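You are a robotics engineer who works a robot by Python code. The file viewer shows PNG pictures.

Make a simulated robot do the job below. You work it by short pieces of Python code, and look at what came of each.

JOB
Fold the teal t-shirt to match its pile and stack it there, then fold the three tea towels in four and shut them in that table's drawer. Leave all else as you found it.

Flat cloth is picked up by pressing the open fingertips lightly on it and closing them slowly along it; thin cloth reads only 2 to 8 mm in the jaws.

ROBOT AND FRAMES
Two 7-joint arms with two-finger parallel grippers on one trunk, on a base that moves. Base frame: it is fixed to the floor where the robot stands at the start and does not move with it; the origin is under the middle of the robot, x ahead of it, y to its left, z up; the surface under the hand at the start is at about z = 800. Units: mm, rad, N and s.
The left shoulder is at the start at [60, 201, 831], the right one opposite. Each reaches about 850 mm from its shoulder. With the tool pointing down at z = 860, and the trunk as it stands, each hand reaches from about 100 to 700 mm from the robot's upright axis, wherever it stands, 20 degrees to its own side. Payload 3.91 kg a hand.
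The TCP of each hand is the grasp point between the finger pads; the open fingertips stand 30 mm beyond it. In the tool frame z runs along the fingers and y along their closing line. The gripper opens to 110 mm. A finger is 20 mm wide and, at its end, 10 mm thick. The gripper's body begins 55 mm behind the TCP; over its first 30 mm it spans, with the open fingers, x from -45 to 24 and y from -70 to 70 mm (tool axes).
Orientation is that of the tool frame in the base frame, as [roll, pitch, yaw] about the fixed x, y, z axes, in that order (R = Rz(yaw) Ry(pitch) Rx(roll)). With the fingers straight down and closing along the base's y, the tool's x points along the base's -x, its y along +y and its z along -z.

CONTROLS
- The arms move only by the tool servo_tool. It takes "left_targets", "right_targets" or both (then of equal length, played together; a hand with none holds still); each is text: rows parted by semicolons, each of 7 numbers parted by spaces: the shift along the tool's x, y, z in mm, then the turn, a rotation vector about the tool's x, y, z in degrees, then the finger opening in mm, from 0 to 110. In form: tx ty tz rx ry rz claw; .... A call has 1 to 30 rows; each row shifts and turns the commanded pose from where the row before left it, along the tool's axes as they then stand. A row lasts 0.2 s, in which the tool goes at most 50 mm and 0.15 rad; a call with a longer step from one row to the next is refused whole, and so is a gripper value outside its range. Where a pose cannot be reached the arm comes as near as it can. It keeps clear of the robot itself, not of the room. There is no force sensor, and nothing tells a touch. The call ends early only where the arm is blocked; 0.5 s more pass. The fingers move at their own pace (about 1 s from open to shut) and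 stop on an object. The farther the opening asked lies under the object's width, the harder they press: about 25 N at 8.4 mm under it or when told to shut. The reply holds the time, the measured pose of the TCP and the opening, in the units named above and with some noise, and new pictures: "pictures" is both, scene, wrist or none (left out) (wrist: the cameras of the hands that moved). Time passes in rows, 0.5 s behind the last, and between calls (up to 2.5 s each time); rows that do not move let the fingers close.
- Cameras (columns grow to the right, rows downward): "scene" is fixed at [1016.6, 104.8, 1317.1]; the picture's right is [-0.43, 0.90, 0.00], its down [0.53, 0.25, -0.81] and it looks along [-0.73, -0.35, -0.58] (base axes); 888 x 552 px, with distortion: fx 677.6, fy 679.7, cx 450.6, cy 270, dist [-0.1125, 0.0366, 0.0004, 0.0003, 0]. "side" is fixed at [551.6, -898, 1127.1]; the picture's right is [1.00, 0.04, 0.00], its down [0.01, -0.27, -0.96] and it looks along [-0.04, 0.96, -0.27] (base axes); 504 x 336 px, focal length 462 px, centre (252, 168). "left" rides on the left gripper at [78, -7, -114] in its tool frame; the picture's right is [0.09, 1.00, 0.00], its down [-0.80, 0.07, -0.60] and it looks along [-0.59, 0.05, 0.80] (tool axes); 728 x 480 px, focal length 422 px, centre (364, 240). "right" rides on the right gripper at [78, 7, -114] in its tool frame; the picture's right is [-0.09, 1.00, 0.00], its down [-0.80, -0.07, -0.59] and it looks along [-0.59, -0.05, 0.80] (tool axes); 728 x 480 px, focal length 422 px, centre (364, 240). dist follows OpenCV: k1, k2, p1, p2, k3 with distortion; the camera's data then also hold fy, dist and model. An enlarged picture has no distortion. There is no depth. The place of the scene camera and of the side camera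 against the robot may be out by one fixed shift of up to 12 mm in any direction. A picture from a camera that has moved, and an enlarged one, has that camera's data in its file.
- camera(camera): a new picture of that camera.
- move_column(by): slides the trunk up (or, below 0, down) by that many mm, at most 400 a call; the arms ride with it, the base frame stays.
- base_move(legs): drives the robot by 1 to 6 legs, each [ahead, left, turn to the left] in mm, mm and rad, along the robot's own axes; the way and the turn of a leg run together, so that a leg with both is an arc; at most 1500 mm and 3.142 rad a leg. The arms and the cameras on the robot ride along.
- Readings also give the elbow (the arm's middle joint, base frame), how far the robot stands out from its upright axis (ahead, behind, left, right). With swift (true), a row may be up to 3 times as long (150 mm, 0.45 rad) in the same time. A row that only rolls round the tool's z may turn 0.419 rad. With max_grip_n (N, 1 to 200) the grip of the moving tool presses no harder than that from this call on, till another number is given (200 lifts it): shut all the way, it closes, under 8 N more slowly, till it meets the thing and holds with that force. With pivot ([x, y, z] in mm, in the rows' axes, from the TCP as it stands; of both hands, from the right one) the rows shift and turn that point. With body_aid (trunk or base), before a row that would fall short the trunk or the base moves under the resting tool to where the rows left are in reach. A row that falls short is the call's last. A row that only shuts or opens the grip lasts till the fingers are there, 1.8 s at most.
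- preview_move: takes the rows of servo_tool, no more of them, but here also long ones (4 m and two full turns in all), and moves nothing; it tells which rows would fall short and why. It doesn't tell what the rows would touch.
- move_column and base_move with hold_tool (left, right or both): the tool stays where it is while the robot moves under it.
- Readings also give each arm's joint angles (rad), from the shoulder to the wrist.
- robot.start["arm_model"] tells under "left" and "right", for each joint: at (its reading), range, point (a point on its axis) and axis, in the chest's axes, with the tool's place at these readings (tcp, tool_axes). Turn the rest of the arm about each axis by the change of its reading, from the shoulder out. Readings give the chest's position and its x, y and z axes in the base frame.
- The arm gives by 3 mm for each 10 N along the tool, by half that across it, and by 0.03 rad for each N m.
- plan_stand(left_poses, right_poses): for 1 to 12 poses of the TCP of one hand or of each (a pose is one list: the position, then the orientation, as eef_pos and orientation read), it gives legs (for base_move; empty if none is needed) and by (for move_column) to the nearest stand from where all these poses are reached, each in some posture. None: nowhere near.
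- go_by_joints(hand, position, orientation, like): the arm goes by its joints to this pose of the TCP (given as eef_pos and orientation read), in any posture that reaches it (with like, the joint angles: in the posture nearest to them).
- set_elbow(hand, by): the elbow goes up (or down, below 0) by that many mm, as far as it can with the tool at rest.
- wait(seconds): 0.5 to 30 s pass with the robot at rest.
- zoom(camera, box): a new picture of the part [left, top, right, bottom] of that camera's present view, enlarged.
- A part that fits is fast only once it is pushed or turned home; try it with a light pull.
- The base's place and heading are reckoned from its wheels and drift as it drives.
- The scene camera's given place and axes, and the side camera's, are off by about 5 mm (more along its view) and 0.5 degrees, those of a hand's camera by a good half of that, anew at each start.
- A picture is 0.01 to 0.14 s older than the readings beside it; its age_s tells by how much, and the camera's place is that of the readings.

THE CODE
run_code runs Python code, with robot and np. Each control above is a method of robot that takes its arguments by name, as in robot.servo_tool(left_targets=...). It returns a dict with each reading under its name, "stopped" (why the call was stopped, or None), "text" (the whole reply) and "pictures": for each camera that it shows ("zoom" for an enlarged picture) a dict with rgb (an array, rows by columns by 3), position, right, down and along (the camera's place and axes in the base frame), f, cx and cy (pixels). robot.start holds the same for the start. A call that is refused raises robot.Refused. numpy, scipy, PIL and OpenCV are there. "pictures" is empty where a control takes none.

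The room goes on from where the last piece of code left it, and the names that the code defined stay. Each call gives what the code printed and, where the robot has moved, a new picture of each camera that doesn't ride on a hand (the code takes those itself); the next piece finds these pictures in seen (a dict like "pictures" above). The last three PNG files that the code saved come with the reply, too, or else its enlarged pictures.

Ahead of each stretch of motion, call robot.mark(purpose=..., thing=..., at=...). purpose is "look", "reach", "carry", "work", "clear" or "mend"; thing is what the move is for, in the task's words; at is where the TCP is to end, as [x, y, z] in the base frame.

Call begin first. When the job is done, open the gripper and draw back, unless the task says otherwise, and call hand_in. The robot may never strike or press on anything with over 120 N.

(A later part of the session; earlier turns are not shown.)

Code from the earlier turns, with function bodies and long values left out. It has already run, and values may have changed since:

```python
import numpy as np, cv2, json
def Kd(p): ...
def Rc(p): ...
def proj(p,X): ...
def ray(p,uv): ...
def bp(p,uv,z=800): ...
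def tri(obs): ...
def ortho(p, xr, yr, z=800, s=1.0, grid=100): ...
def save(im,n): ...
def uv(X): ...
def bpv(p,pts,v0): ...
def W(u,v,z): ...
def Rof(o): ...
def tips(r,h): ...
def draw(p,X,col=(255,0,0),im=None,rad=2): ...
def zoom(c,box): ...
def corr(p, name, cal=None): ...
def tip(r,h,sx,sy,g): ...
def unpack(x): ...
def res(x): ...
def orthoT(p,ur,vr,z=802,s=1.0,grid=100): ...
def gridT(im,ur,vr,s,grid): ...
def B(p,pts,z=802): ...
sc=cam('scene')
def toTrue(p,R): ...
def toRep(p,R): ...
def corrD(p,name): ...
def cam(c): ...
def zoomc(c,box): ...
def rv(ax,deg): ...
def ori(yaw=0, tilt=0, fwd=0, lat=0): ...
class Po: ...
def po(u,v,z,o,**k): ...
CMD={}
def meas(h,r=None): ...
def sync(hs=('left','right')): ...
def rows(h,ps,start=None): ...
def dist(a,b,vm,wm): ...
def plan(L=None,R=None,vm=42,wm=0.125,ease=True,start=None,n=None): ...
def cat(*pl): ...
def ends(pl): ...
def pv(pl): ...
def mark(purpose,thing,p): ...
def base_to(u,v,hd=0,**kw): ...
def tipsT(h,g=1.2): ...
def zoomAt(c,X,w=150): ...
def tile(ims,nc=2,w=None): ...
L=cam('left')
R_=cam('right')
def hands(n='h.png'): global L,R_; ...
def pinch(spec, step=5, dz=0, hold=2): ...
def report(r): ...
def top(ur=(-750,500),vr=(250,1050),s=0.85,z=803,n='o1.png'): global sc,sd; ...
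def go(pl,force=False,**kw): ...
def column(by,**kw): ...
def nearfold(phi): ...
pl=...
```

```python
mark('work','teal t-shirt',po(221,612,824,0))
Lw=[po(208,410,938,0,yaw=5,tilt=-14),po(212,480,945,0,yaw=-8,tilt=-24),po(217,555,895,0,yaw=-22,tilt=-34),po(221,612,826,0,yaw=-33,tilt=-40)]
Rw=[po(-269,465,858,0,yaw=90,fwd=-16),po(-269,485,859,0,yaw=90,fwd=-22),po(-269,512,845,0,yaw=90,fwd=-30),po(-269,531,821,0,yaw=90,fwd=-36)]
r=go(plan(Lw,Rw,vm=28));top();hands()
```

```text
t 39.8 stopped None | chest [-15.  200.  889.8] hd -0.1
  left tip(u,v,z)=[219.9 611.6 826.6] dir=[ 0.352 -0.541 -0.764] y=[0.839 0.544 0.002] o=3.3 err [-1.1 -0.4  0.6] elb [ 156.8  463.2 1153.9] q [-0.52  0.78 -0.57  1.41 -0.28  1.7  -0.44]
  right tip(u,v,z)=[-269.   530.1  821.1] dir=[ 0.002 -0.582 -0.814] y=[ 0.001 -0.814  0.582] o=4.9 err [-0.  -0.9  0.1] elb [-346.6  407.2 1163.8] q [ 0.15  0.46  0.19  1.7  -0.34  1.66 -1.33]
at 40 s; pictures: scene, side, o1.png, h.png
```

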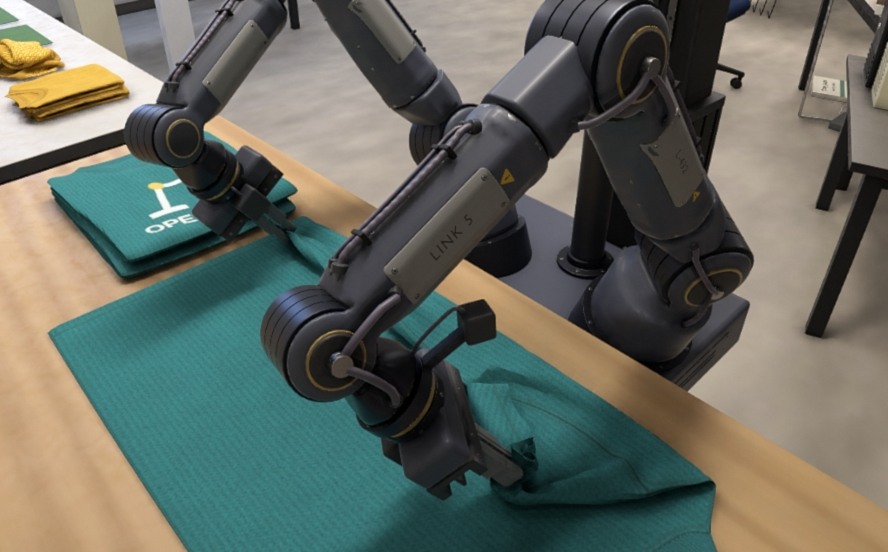

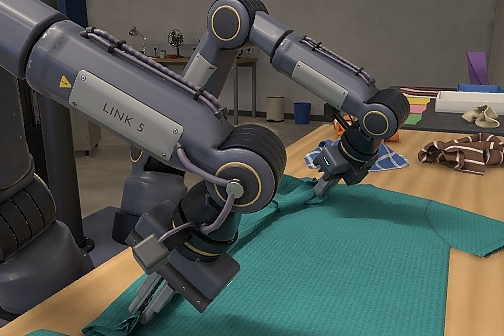

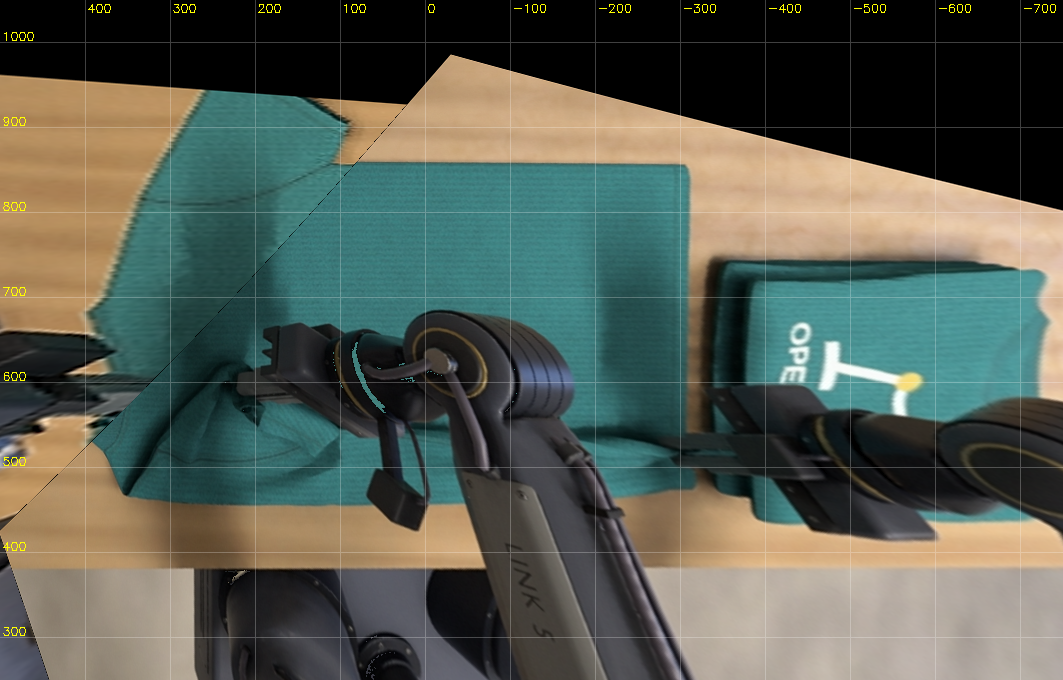

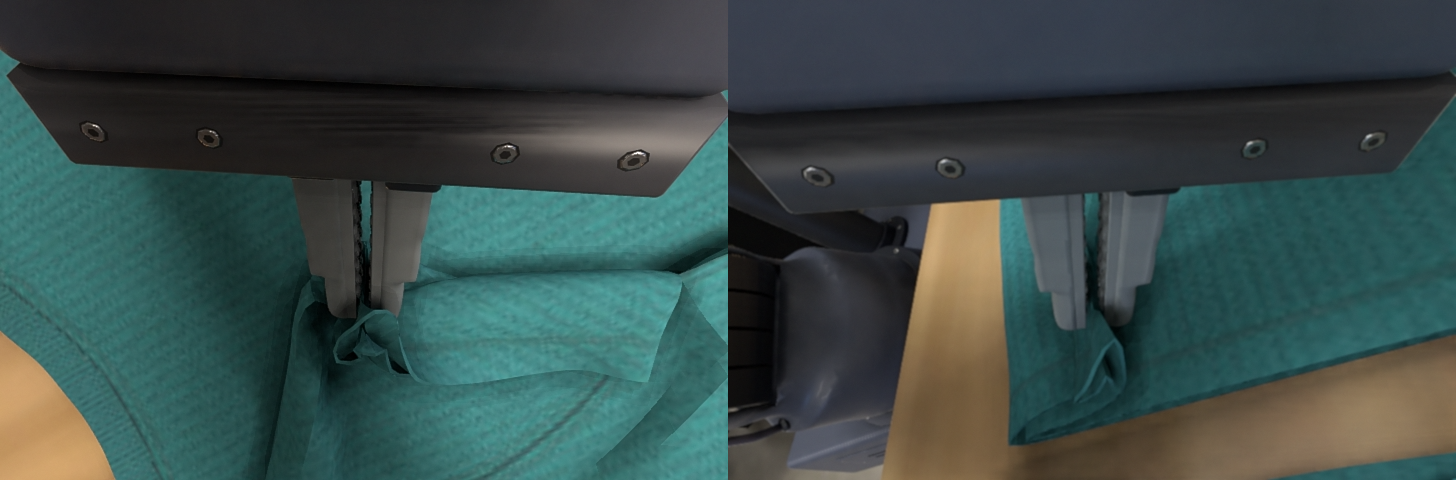

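```python
a=CMD['left'].mv(v=16,z=-2);b_=CMD['right'].mv(v=3)
p1=plan([a],[b_],n=2)
def along(p,d,o=None,y=0): return Po(p.tip+p.R[:,2]*d+p.R[:,1]*y,p.R,p.o if o is None else o)
p2=plan([along(a,0,30)],[along(b_,0,30,y=12)],start=ends(p1),n=3,ease=False)
p3=plan([along(a,-45,40),po(215,760,905,50,yaw=-33,tilt=-5)],[along(b_,-45,40,y=12),po(-272,680,900,45,yaw=90,fwd=-10)],start=ends(p2),vm=35)
r=go(p1)
mark('clear','teal t-shirt',ends(p3)['right'])
r=go(cat(p2,p3));top();hands()
```

```text
t 41.1 stopped None | chest [-15.  200.  889.8] hd -0.1
  left tip(u,v,z)=[221.6 627.3 825.4] dir=[ 0.353 -0.541 -0.764] y=[0.84  0.543 0.004] o=3.3 err [ 0.6 -0.7  1.4] elb [ 156.5  476.7 1146.5] q [-0.5   0.82 -0.56  1.34 -0.27  1.72 -0.46]
  right tip(u,v,z)=[-269.7  533.5  819.6] dir=[ 0.002 -0.582 -0.814] y=[ 0.001 -0.814  0.582] o=4.9 err [-0.7 -0.5 -1.4] elb [-341.7  411.  1165.8] q [ 0.15  0.47  0.19  1.68 -0.34  1.66 -1.33]
t 44.9 stopped None | chest [-14.8 200.3 889.8] hd -0.1
  left tip(u,v,z)=[212.4 761.  904.6] dir=[ 0.051 -0.077 -0.996] y=[0.839 0.545 0.001] o=49.7 err [-2.6  1.  -0.4] elb [ 203.  466. 1155.] q [-0.36  0.71 -0.47  0.96 -0.1   1.6  -0.58]
  right tip(u,v,z)=[-274.   677.3  900.6] dir=[-0.002 -0.176 -0.984] y=[ 0.001 -0.984  0.176] o=43.9 err [-2.  -2.7  0.6] elb [-329.   414.2 1166.2] q [ 0.08  0.48  0.23  1.27 -0.42  1.63 -1.38]
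at 45 s; pictures: scene, side, o1.png, h.png
```

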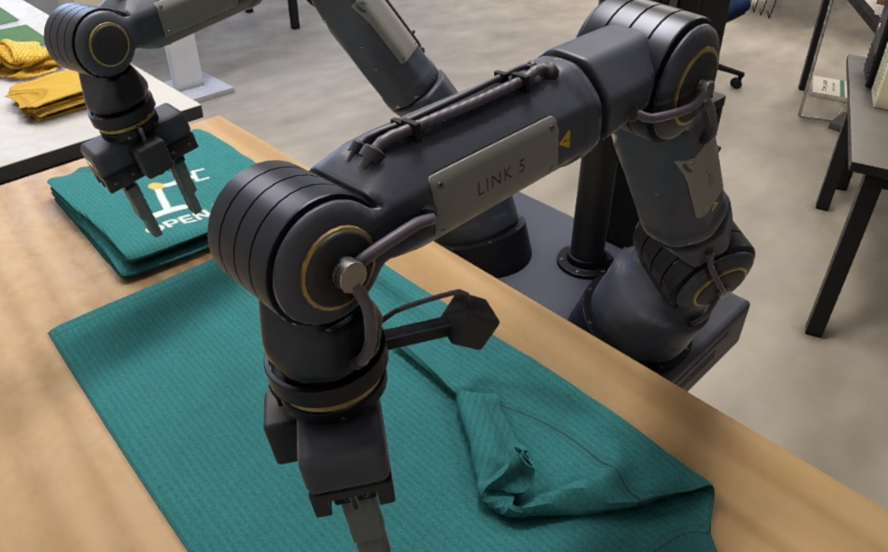

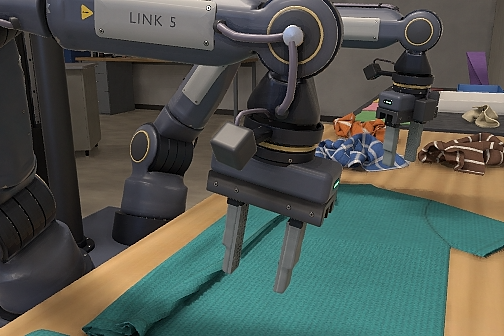

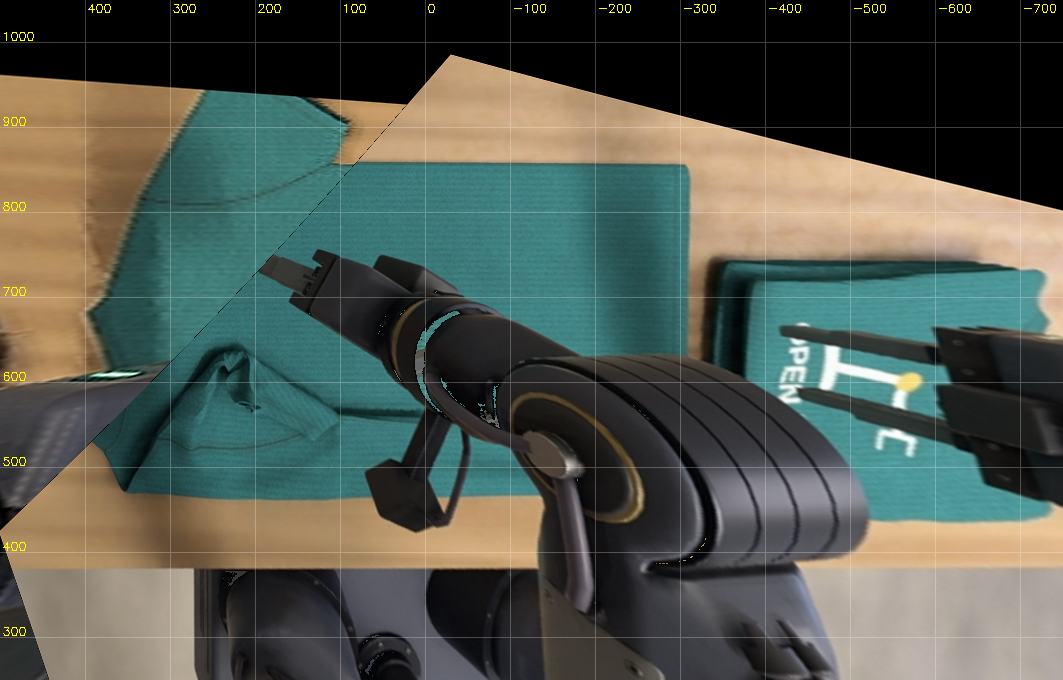

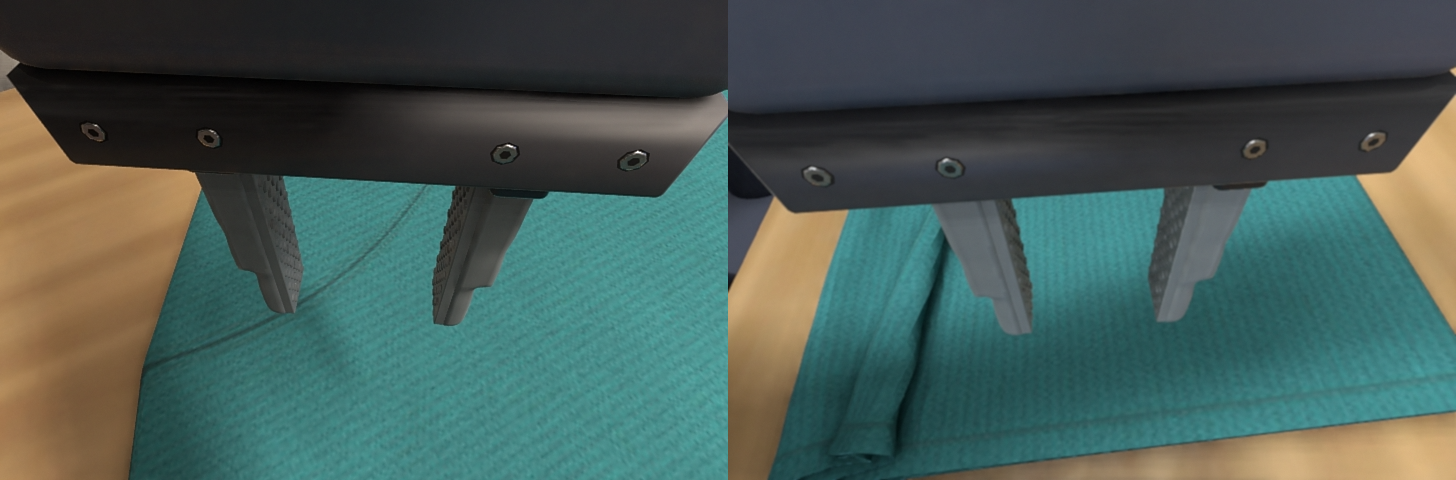

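```python
c1=zoomc('scene',[420,360,730,552]);c2=zoomc('side',[70,200,260,336]);c3=zoomc('right',[450,0,728,300])
save(c1['rgb'],'z1.png');save(cv2.resize(c2['rgb'],None,fx=2,fy=2,interpolation=cv2.INTER_CUBIC),'z2.png');save(c3['rgb'][::-1,::-1].copy(),'z3.png')
```

```text
at 45 s; pictures: z1.png, z2.png, z3.png
```

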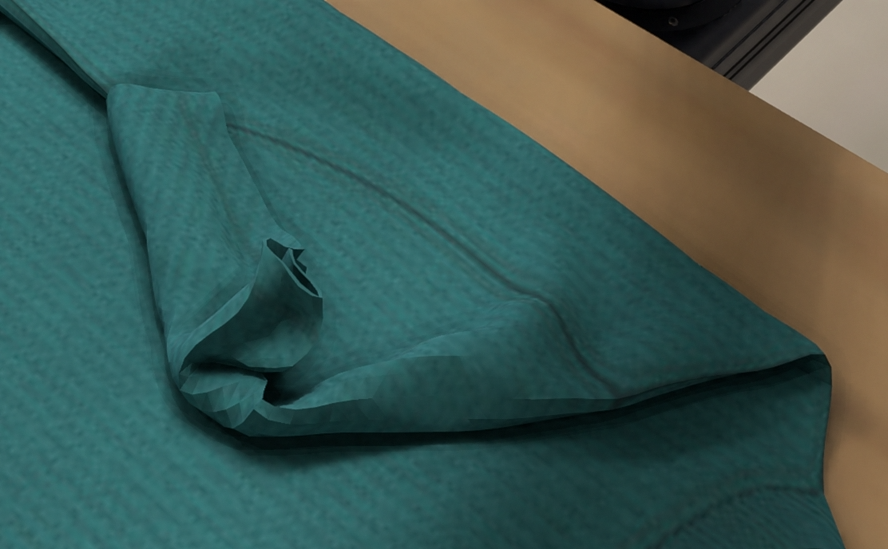

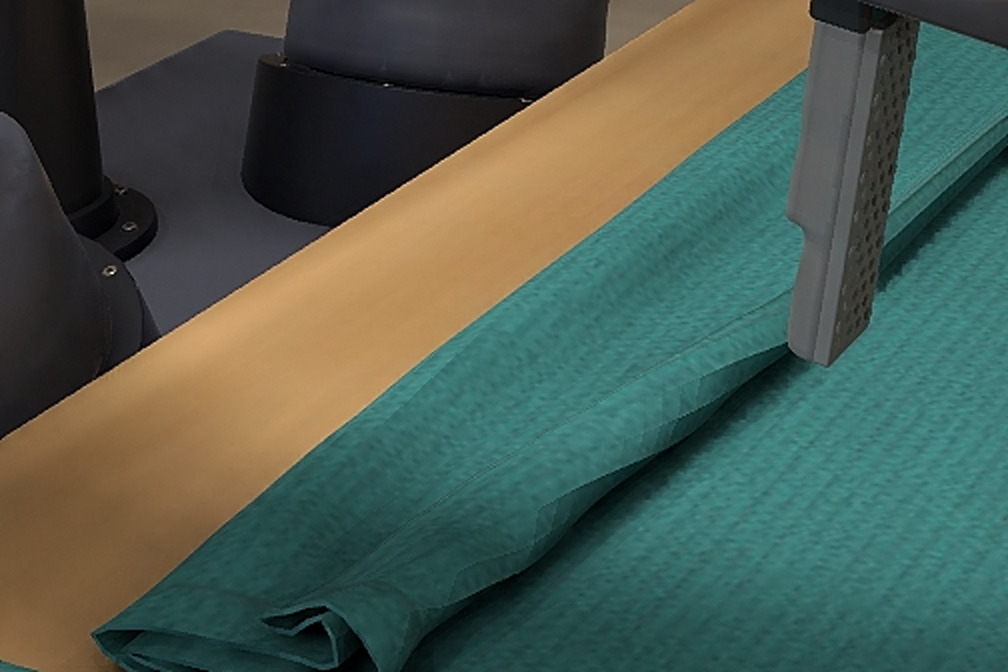

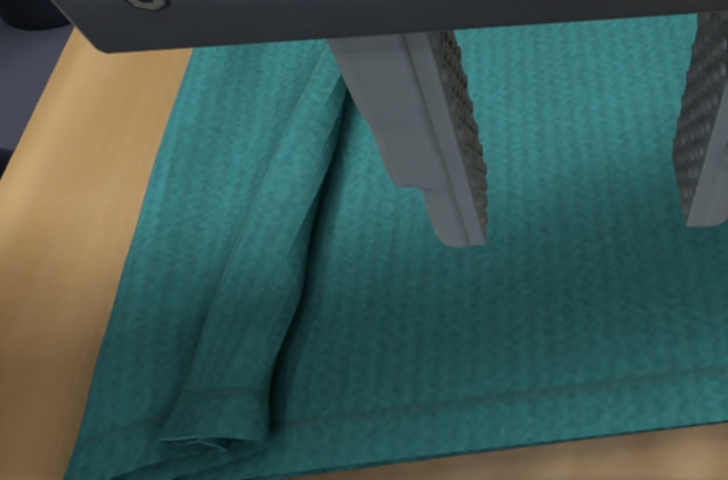

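```python
mark('mend','teal t-shirt',po(212,588,815,36,yaw=18,tilt=35))
r=go(plan([po(208,660,895,40,yaw=-8,tilt=15),po(202,560,862,36,yaw=18,tilt=35)],[po(-278,780,880,34,yaw=90,fwd=-3),po(-282,834,845,30,yaw=90)]))
hands()
c1=zoomAt('scene',[W(215,590,820)],170);c2=zoomAt('side',[W(215,590,820)],90)
save(c1['rgb'],'z1.png');save(cv2.resize(c2['rgb'],None,fx=2,fy=2,interpolation=cv2.INTER_CUBIC),'z2.png')
```

```text
t 47.4 stopped None | chest [-14.6 199.7 889.7] hd -0.1
  left tip(u,v,z)=[202.8 559.5 862.5] dir=[ 0.177  0.552 -0.815] y=[ 0.953 -0.304  0.   ] o=36.8 err [ 0.8 -0.5  0.5] elb [ 345.1  217.9 1181.3] q [-0.86 -0.2  -0.37  2.39 -1.09  0.92  1.38]
  right tip(u,v,z)=[-281.9  833.5  843.7] dir=[-0.002 -0.005 -1.   ] y=[ 0.003 -1.     0.005] o=30.9 err [ 0.1 -0.5 -1.3] elb [-305.8  524.9 1079. ] q [ 0.06  0.9   0.2   0.71 -0.51  1.57 -1.5 ]
at 47 s; pictures: scene, side, h.png, z1.png, z2.png
```

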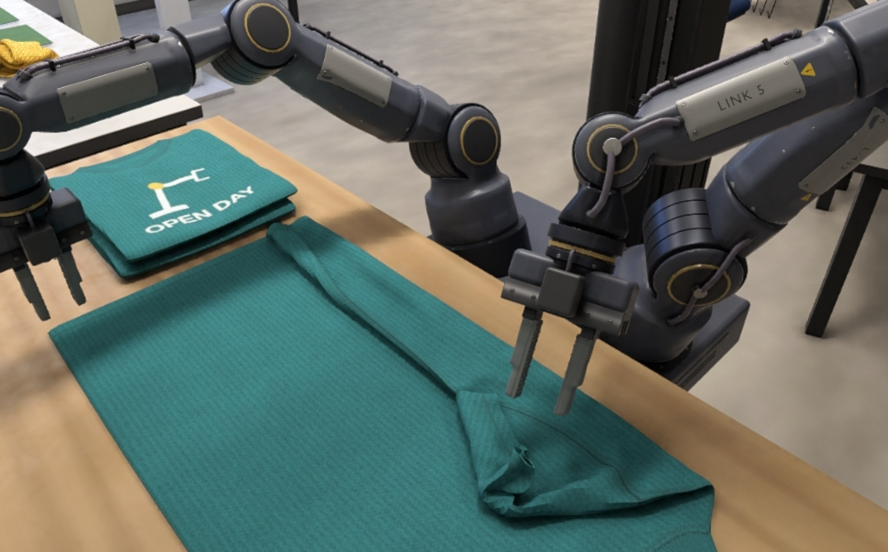

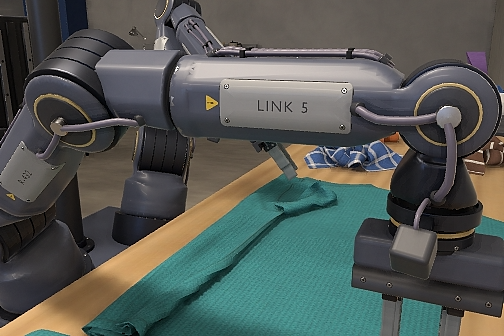

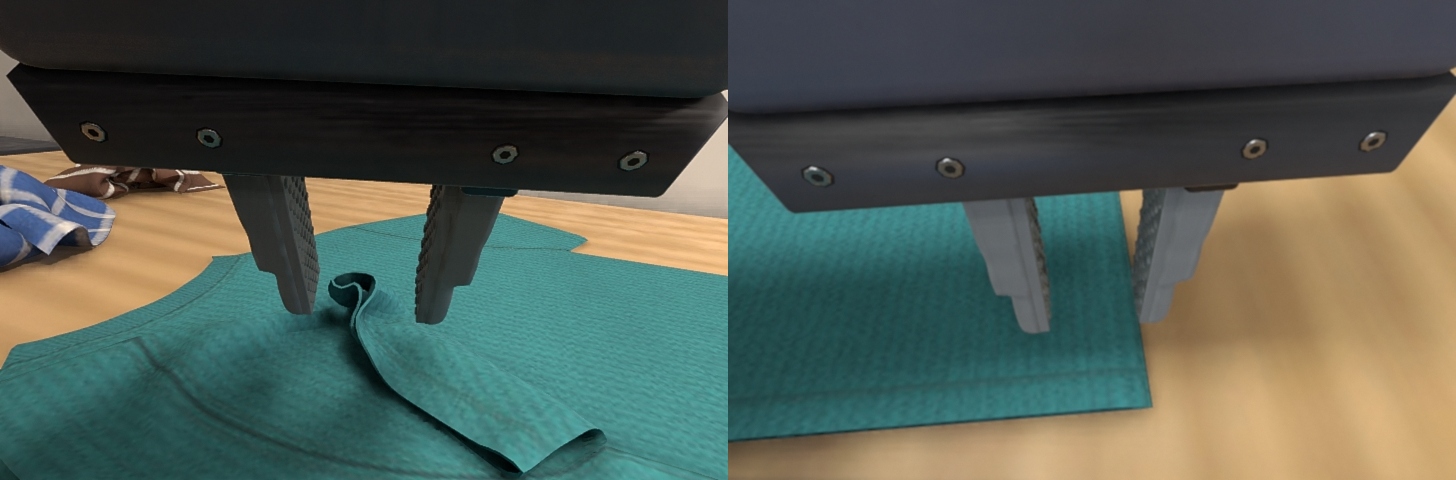

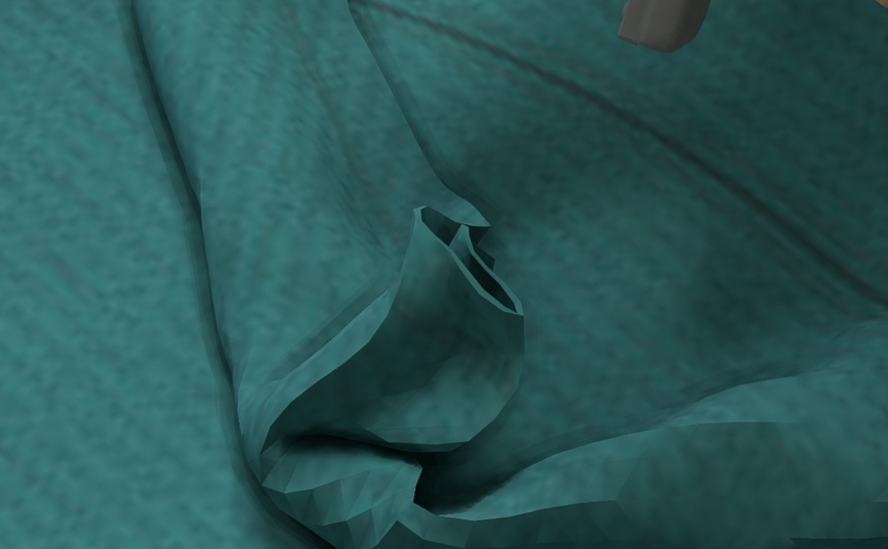

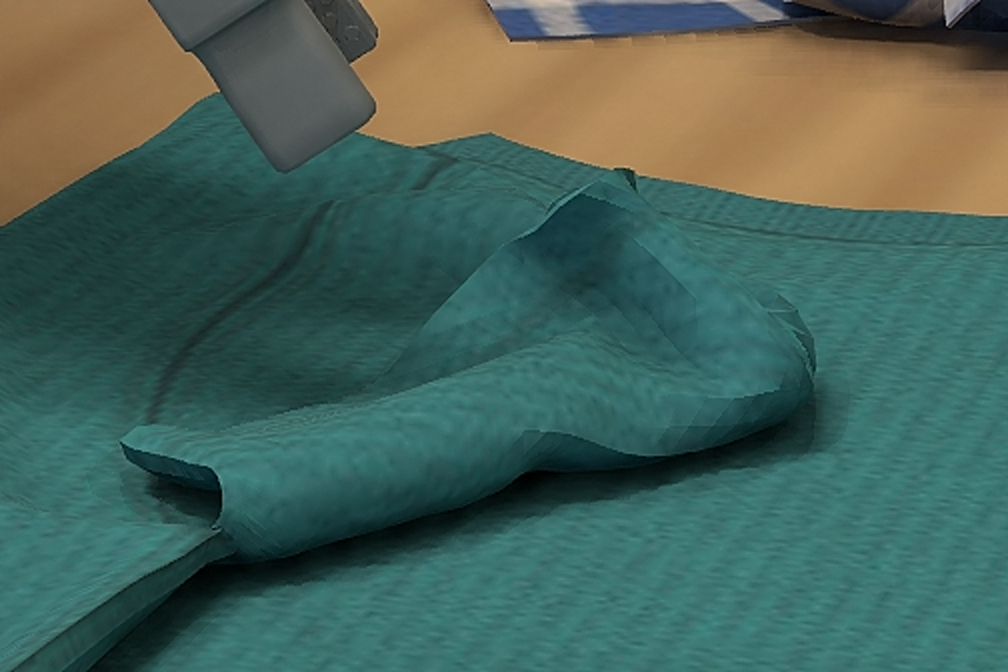

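```python
def rot(p): return (727-p[0],479-p[1])
def T(*obs):
    X,e=tri(list(obs));return uv(X)[0],np.round(np.abs(e).max(),1)
print('S2',T((c1,(522,314)),(L,rot((331,283))),(c2,(315,85))))
print('top',T((c1,(420,208)),(L,rot((372,277))),(c2,(299,91))))
print('S1',T((L,rot((523,472))),(c2,(61,221))))
print('sleeve far',B(L,[rot((487,209)),rot((585,238)),rot((572,250))],803))
print('far hem',B(R_,[rot((1152-728,407))],803))
```

```text
S2 (array([241. , 604.7, 846. ]), np.float64(12.2))
top (array([217.7, 605. , 852.4]), np.float64(10.3))
S1 (array([138.2, 545.7, 821.1]), np.float64(2.3))
sleeve far [[ 197.7 1008.2  803. ]
 [  83.5  928.5  803. ]
 [  99.9  874.7  803. ]]
far hem [[-310.3  853.7  803. ]]
at 47 s; pictures: none, as the robot has not moved
```

```python
g_=po(228,609,838,46,yaw=12,tilt=35)
p1=plan([along(g_,-22),g_],None,vm=25)
r=go(p1);hands()
c1=zoomAt('scene',[W(225,600,835)],170);c2=zoomAt('side',[W(225,600,835)],90)
save(tile([c1['rgb'],c2['rgb']]),'z1.png')
```

```text
t 48.6 stopped None | chest [-14.6 199.9 889.7] hd -0.1
  left tip(u,v,z)=[228.5 609.2 837.8] dir=[ 0.122  0.559 -0.82 ] y=[ 0.978 -0.21   0.003] o=45.8 err [ 0.5  0.2 -0.2] elb [ 317.4  244.5 1198.6] q [-0.75 -0.07 -0.57  2.32 -1.14  0.61  1.16]
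  right tip(u,v,z)=[-281.8  833.6  844.1] dir=[-0.002 -0.003 -1.   ] y=[ 0.003 -1.     0.003] o=30.9 err [ 0.2 -0.4 -0.9] elb [-304.3  520.5 1083.6] q [ 0.06  0.9   0.2   0.71 -0.51  1.57 -1.5 ]
at 49 s; pictures: scene, side, h.png, z1.png
```

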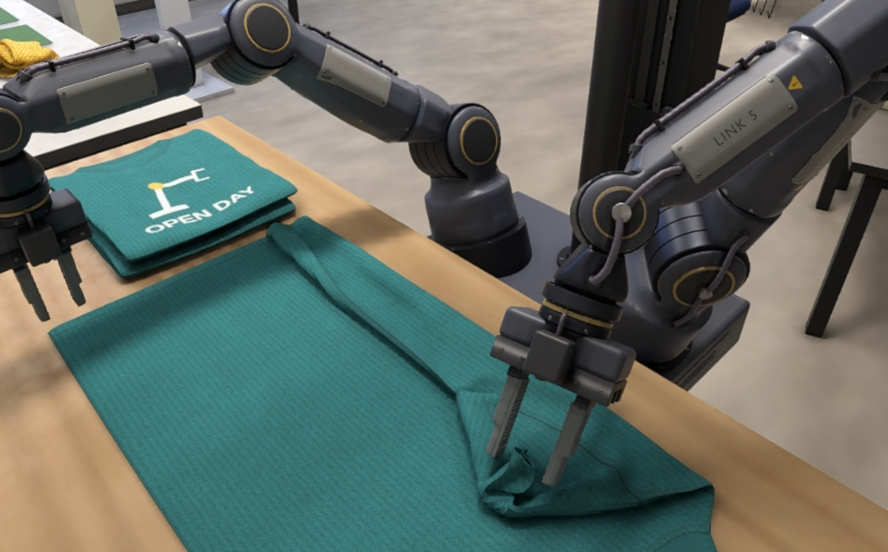

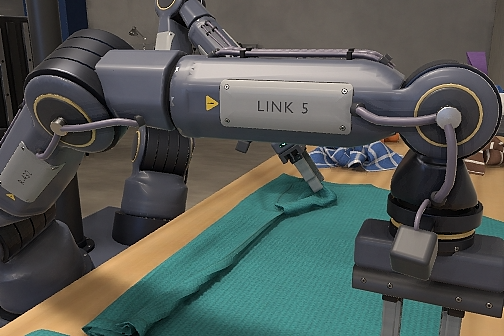

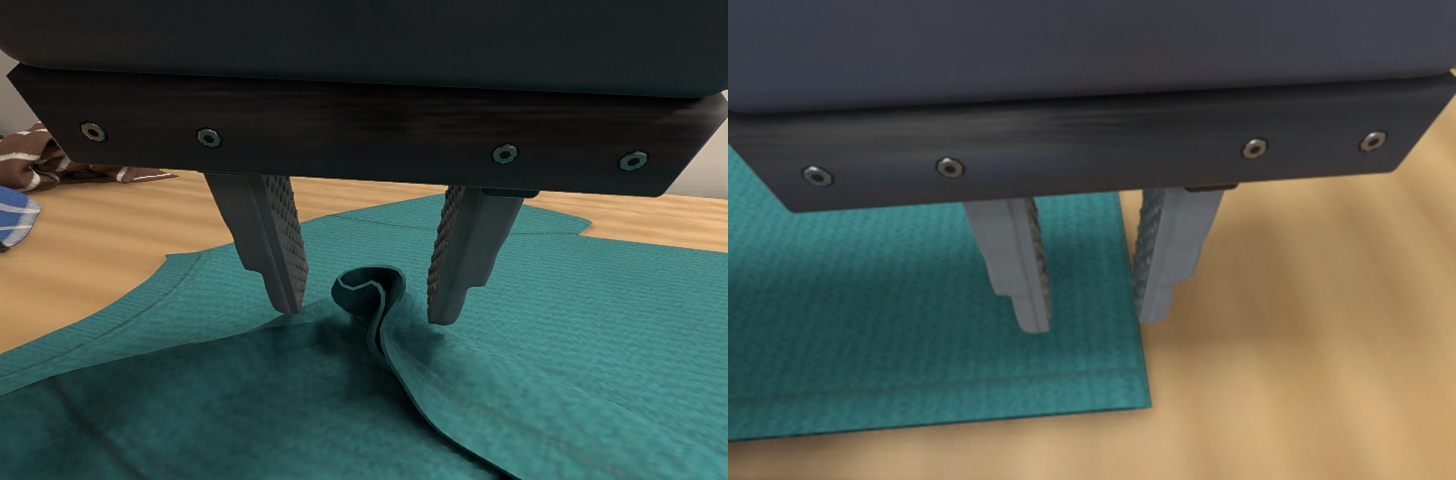

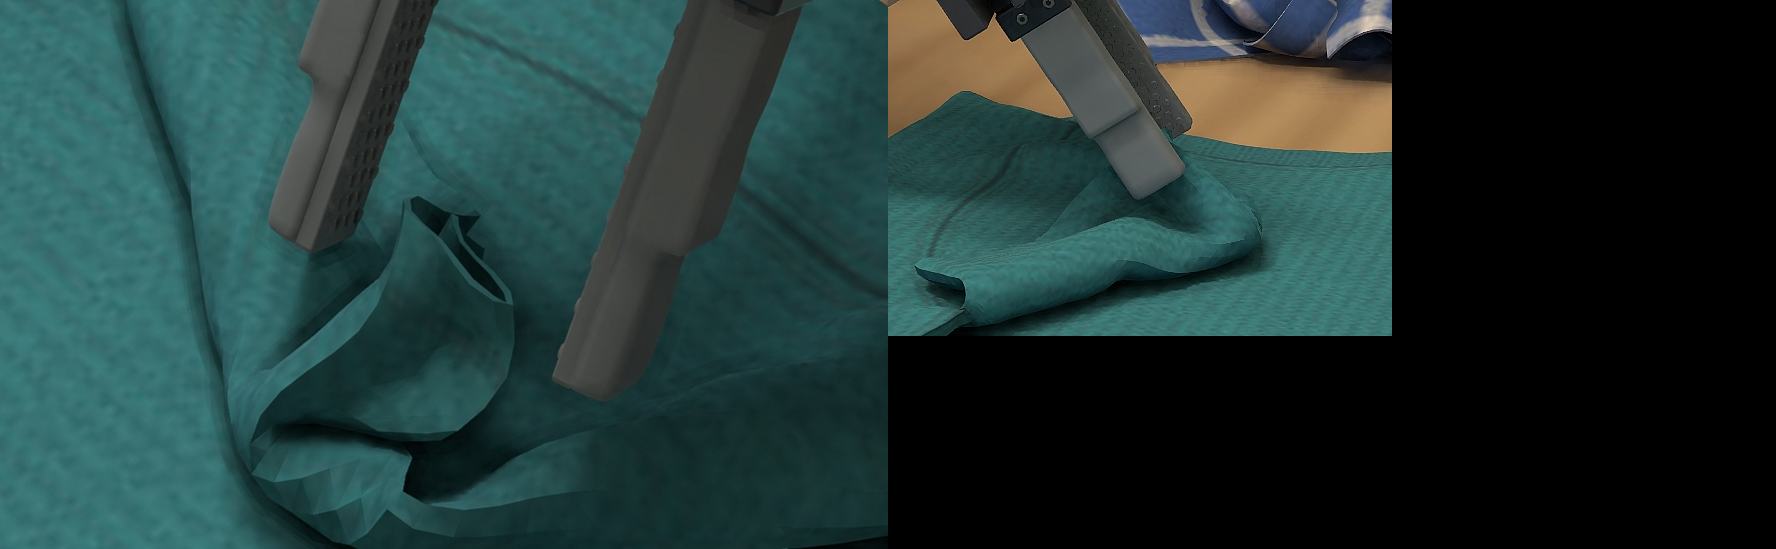

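```python
a=CMD['left']
p0={'left':[a.mv(o=20),a.mv(o=0)]}
p1=plan([po(227,630,862,0,yaw=2,tilt=12),po(224,665,852,0,yaw=-10,tilt=-14),po(220,692,824,0,yaw=-20,tilt=-34)],None,start=ends(p0),vm=25)
r=go(cat(p0,p1));hands();top()
```

```text
t 54.3 stopped None | chest [-14.9 198.6 888.5] hd -0.1
  left tip(u,v,z)=[221.  692.5 825. ] dir=[ 0.192 -0.526 -0.829] y=[ 0.939  0.345 -0.002] o=3.7 err [1.  0.5 1. ] elb [ 166.3  515.1 1107.5] q [-0.34  0.93 -0.54  1.   -0.13  1.84 -0.37]
  right tip(u,v,z)=[-282.1  833.6  844.1] dir=[ 0.    -0.003 -1.   ] y=[ 0.003 -1.     0.003] o=30.9 err [-0.1 -0.4 -0.9] elb [-306.7  521.4 1082.5] q [ 0.06  0.9   0.2   0.72 -0.51  1.57 -1.5 ]
at 55 s; pictures: scene, side, h.png, o1.png
```

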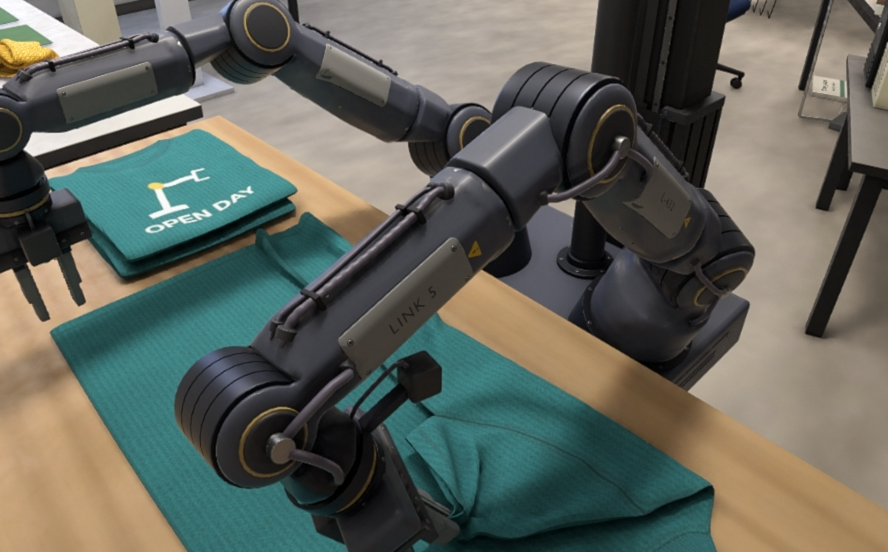

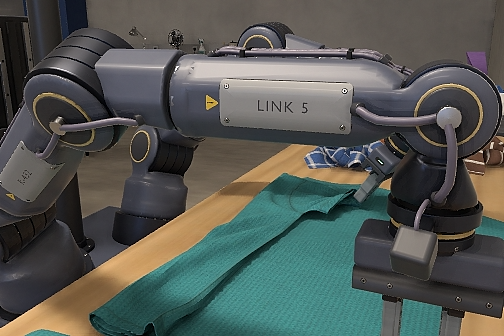

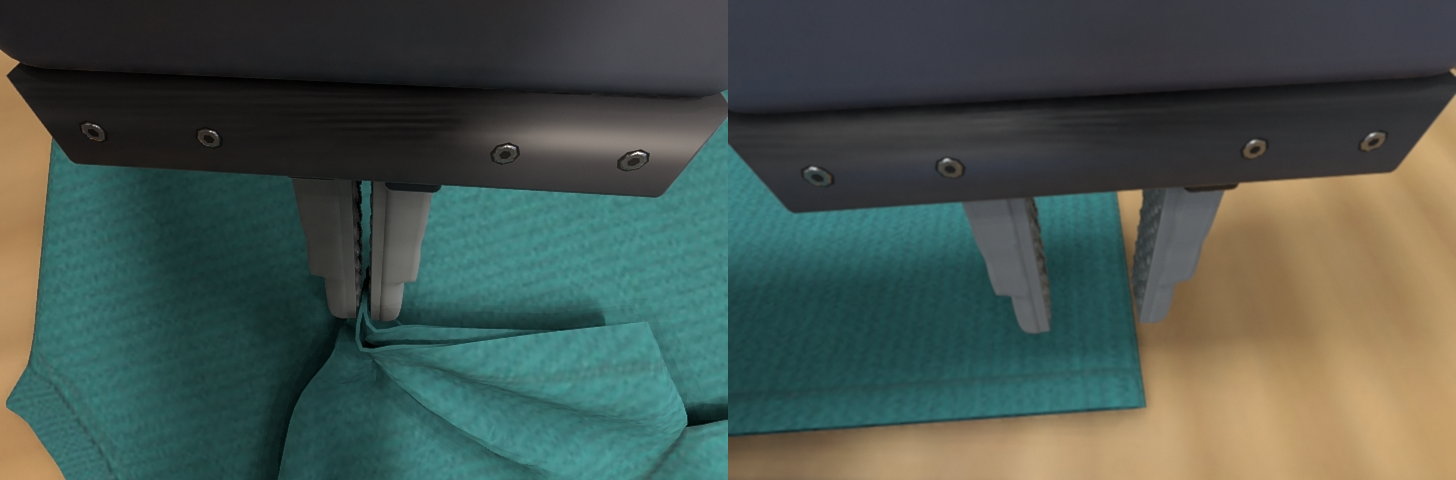

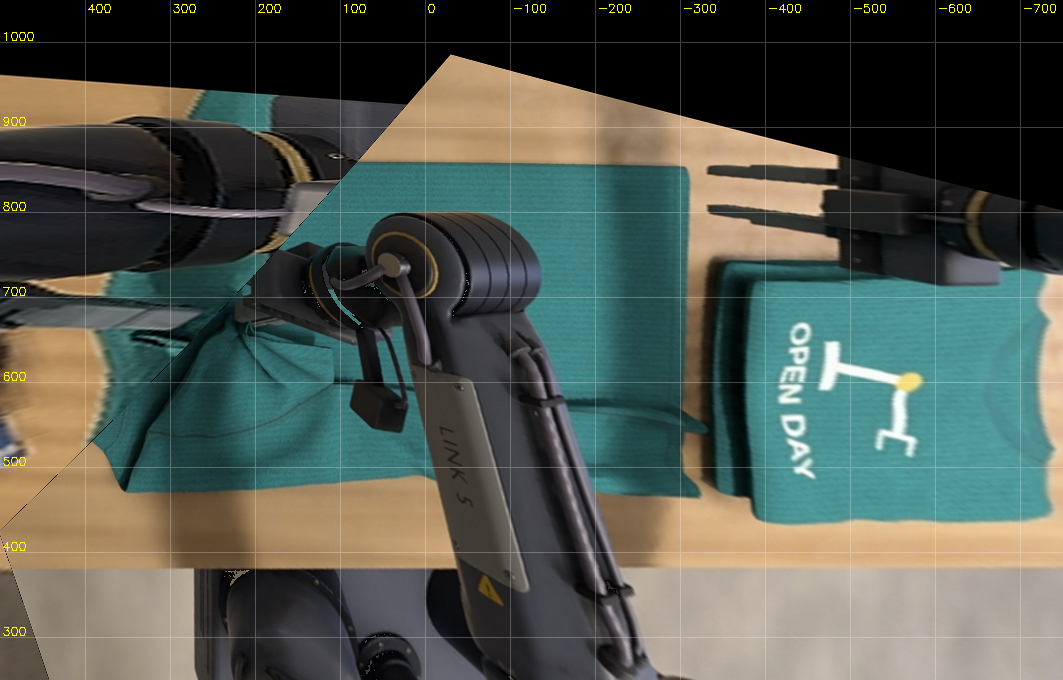

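```python
a=CMD['left']
p0=plan([a.mv(u=-3,v=-3,z=-3,o=34)],None,n=2,ease=False)
mark('clear','teal t-shirt',po(215,935,865,34,yaw=-30,tilt=30))
p1=plan([along(a,-35,34),po(216,830,885,34,yaw=-26,tilt=5),po(215,935,865,34,yaw=-30,tilt=30)],None,start=ends(p0),vm=38)
r=go(cat(p0,p1));hands();top()
```

```text
t 57.7 stopped None | chest [-14.7 198.8 888.4] hd -0.1
  left tip(u,v,z)=[214.2 937.4 865.5] dir=[-0.245  0.433 -0.867] y=[0.867 0.498 0.003] o=34.5 err [-0.8  2.4  0.5] elb [ 243.2  524.5 1094. ] q [-0.07  0.9  -0.29  0.72  0.21  1.09 -0.72]
  right tip(u,v,z)=[-281.9  833.8  844.2] dir=[-0.002 -0.003 -1.   ] y=[ 0.003 -1.     0.003] o=30.9 err [ 0.1 -0.2 -0.8] elb [-306.7  521.4 1082.5] q [ 0.06  0.89  0.2   0.72 -0.51  1.57 -1.49]
at 58 s; pictures: scene, side, h.png, o1.png
```

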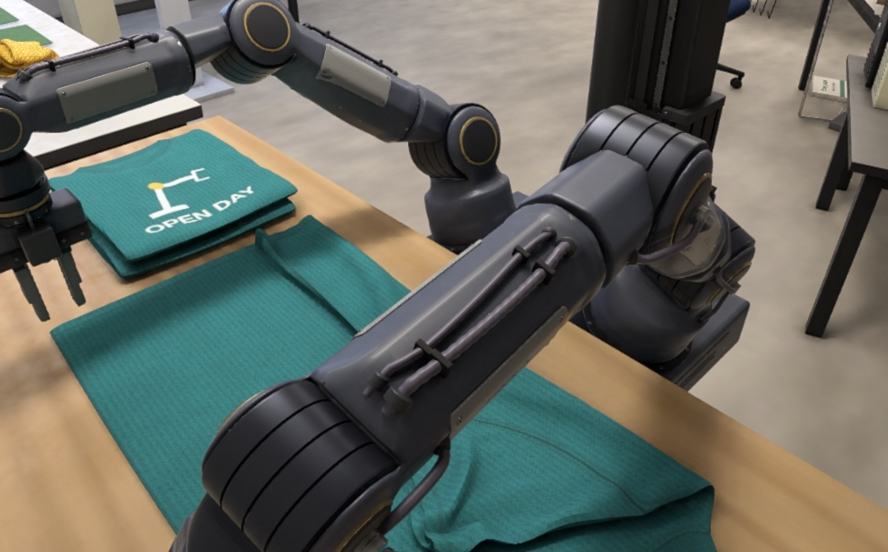

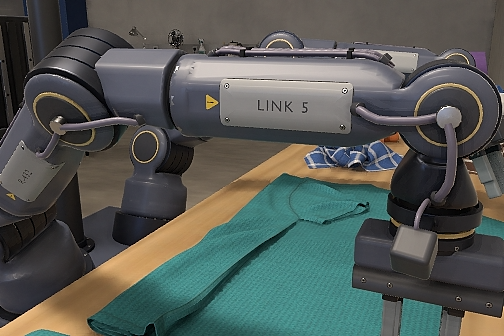

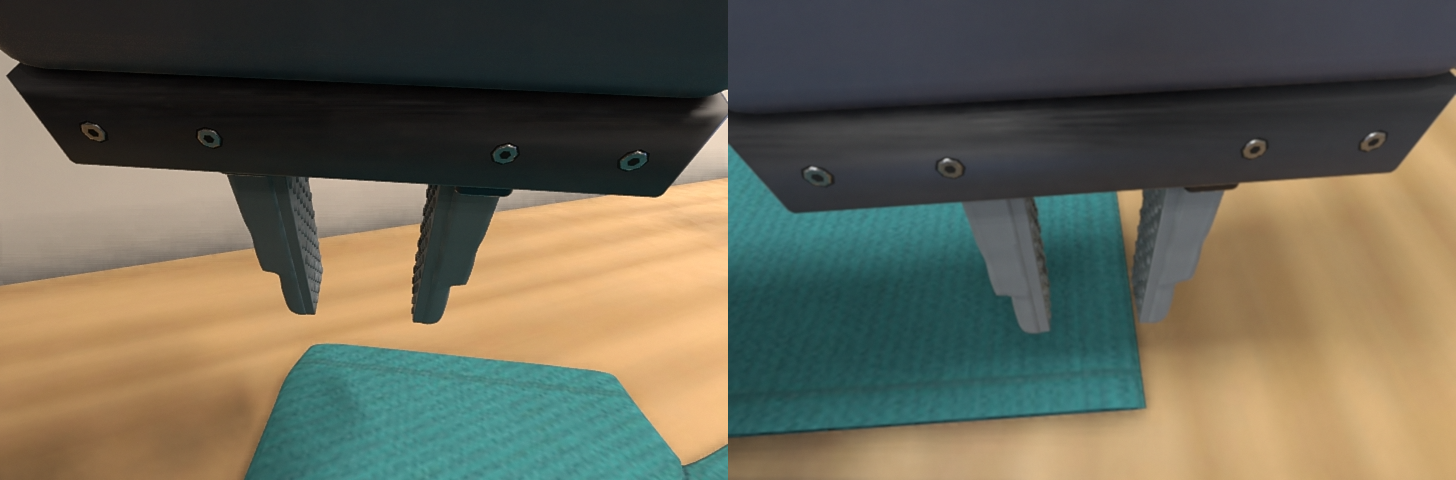

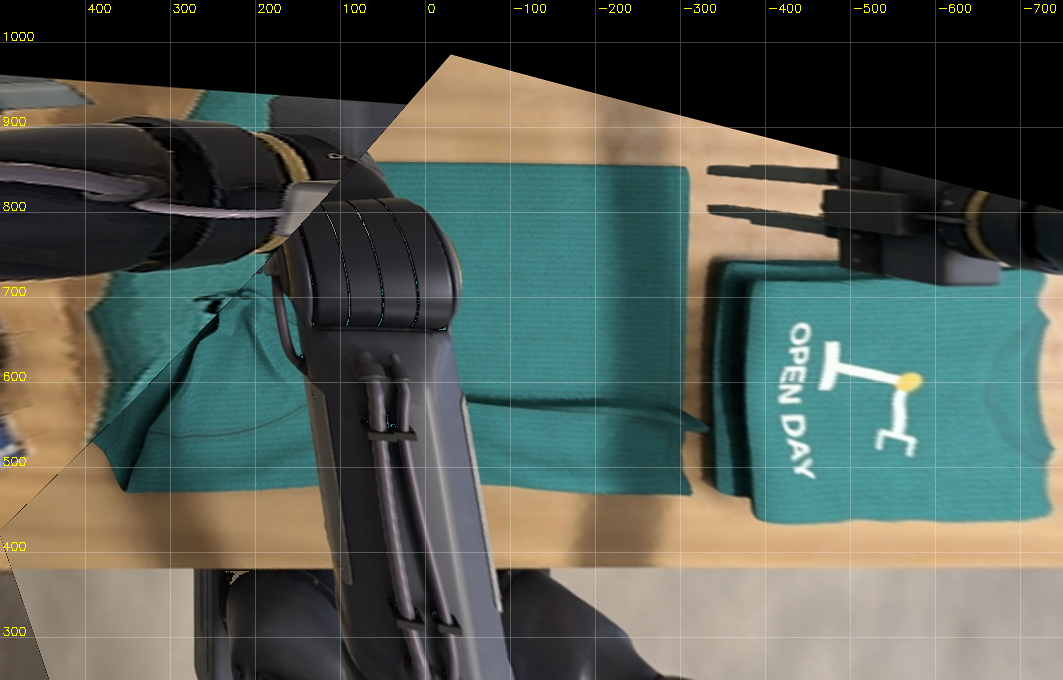

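```python
print('sleeve',B(L,[rot((313,345)),rot((615,374)),rot((682,464)),rot((283,382)),rot((246,479))],804))
print('far hem',B(R_,[rot((1145-728,407)),rot((1118-728,192)),rot((0,435))],803))
print('table far edge',B(L,[rot((0,285)),rot((240,251)),rot((727,179))],800))
print(B(sc,[(51,331),(170,530)],803))
```

```text
sleeve [[215.1 992.6 804. ]
 [ 78.7 908.9 804. ]
 [103.  862.1 804. ]
 [238.2 971.5 804. ]
 [264.9 927.4 804. ]]
far hem [[-309.8  851.1  803. ]
 [-186.4  855.2  803. ]
 [-305.8  680.1  803. ]]
table far edge [[ 385.4 1139.5  800. ]
 [ 227.6 1135.4  800. ]
 [-488.6 1127.4  800. ]]
[[-305.3  852.3  803. ]
 [  50.6  862.1  803. ]]
at 58 s; pictures: none, as the robot has not moved
```

```python
gL=po(201.5,975,804.4,34,yaw=-31,tilt=28);gR=po(-290,832,799.6,30,yaw=90)
mark('reach','teal t-shirt',gR)
p1=plan([gL.mv(z=12)],[gR.mv(z=12)]);p2=plan([gL],[gR],start=ends(p1),n=2)
r=go(cat(p1,p2));hands()
```

```text
t 59.7 stopped None | chest [-14.6 198.1 888.5] hd -0.1
  left tip(u,v,z)=[200.7 976.3 806.4] dir=[-0.245  0.402 -0.882] y=[ 0.854  0.52  -0.001] o=34.5 err [-0.8  1.3  2. ] elb [ 230.5  572.  1016.2] q [-0.01  1.17 -0.27  0.38  0.22  1.18 -0.7 ]
  right tip(u,v,z)=[-289.5  831.6  801.4] dir=[ 0.001 -0.006 -1.   ] y=[ 0.004 -1.     0.006] o=30.2 err [ 0.5 -0.4  1.8] elb [-314.7  523.5 1076.9] q [ 0.1   0.91  0.19  0.81 -0.51  1.46 -1.49]
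at 60 s; pictures: scene, side, h.png
```

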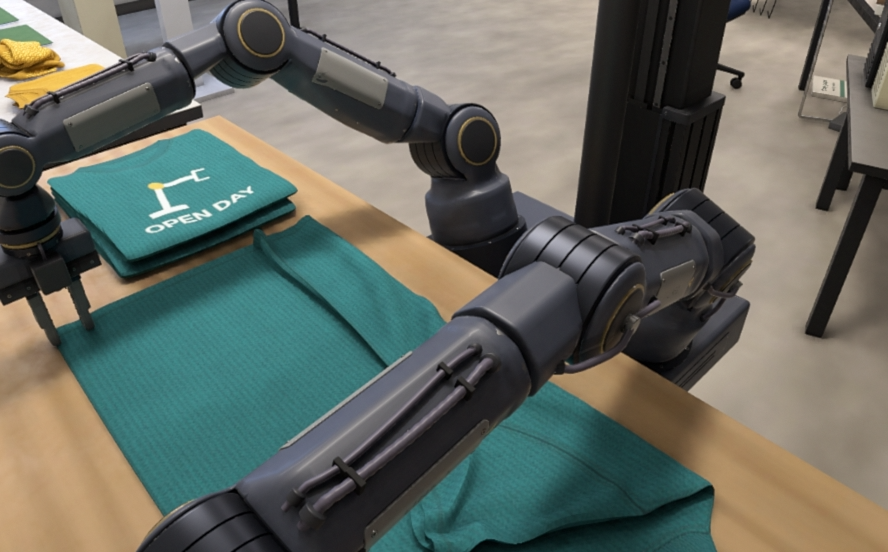

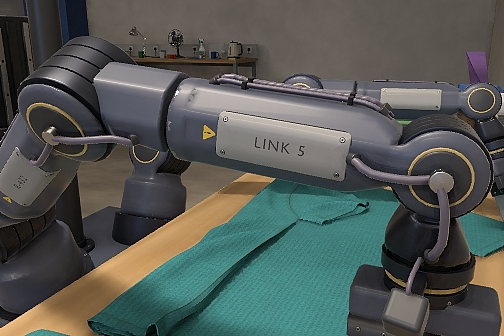

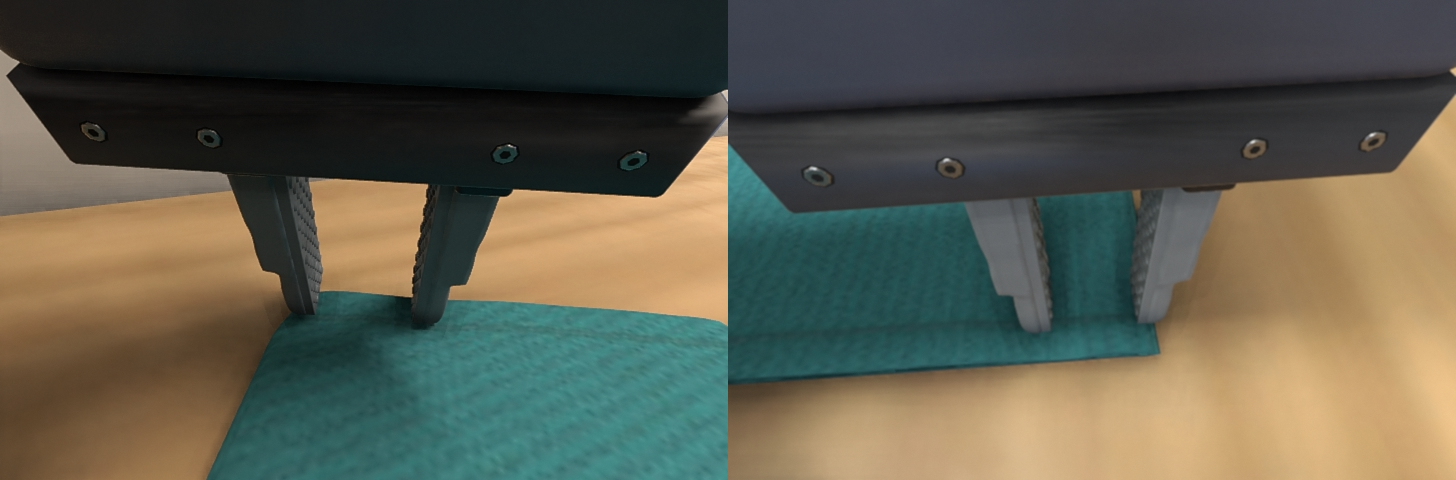

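```python
r=go(pinch({'left':-1,'right':1},step=4.2,dz=-0.6));hands()
```

```text
t 66.8 stopped None | chest [-14.6 198.2 888.4] hd -0.1
  left tip(u,v,z)=[188.6 967.8 807.3] dir=[-0.241  0.406 -0.881] y=[0.858 0.514 0.002] o=3.3 err [-0.5  0.2  3.5] elb [ 222.6  563.3 1036.2] q [-0.04  1.11 -0.28  0.51  0.21  1.11 -0.69]
  right tip(u,v,z)=[-288.7  819.1  801.8] dir=[ 0.     0.011 -1.   ] y=[-0.002 -1.    -0.011] o=4.2 err [ 1.3 -0.4  2.8] elb [-320.   510.9 1088.2] q [ 0.11  0.85  0.2   0.92 -0.51  1.4  -1.47]
at 67 s; pictures: scene, side, h.png
```

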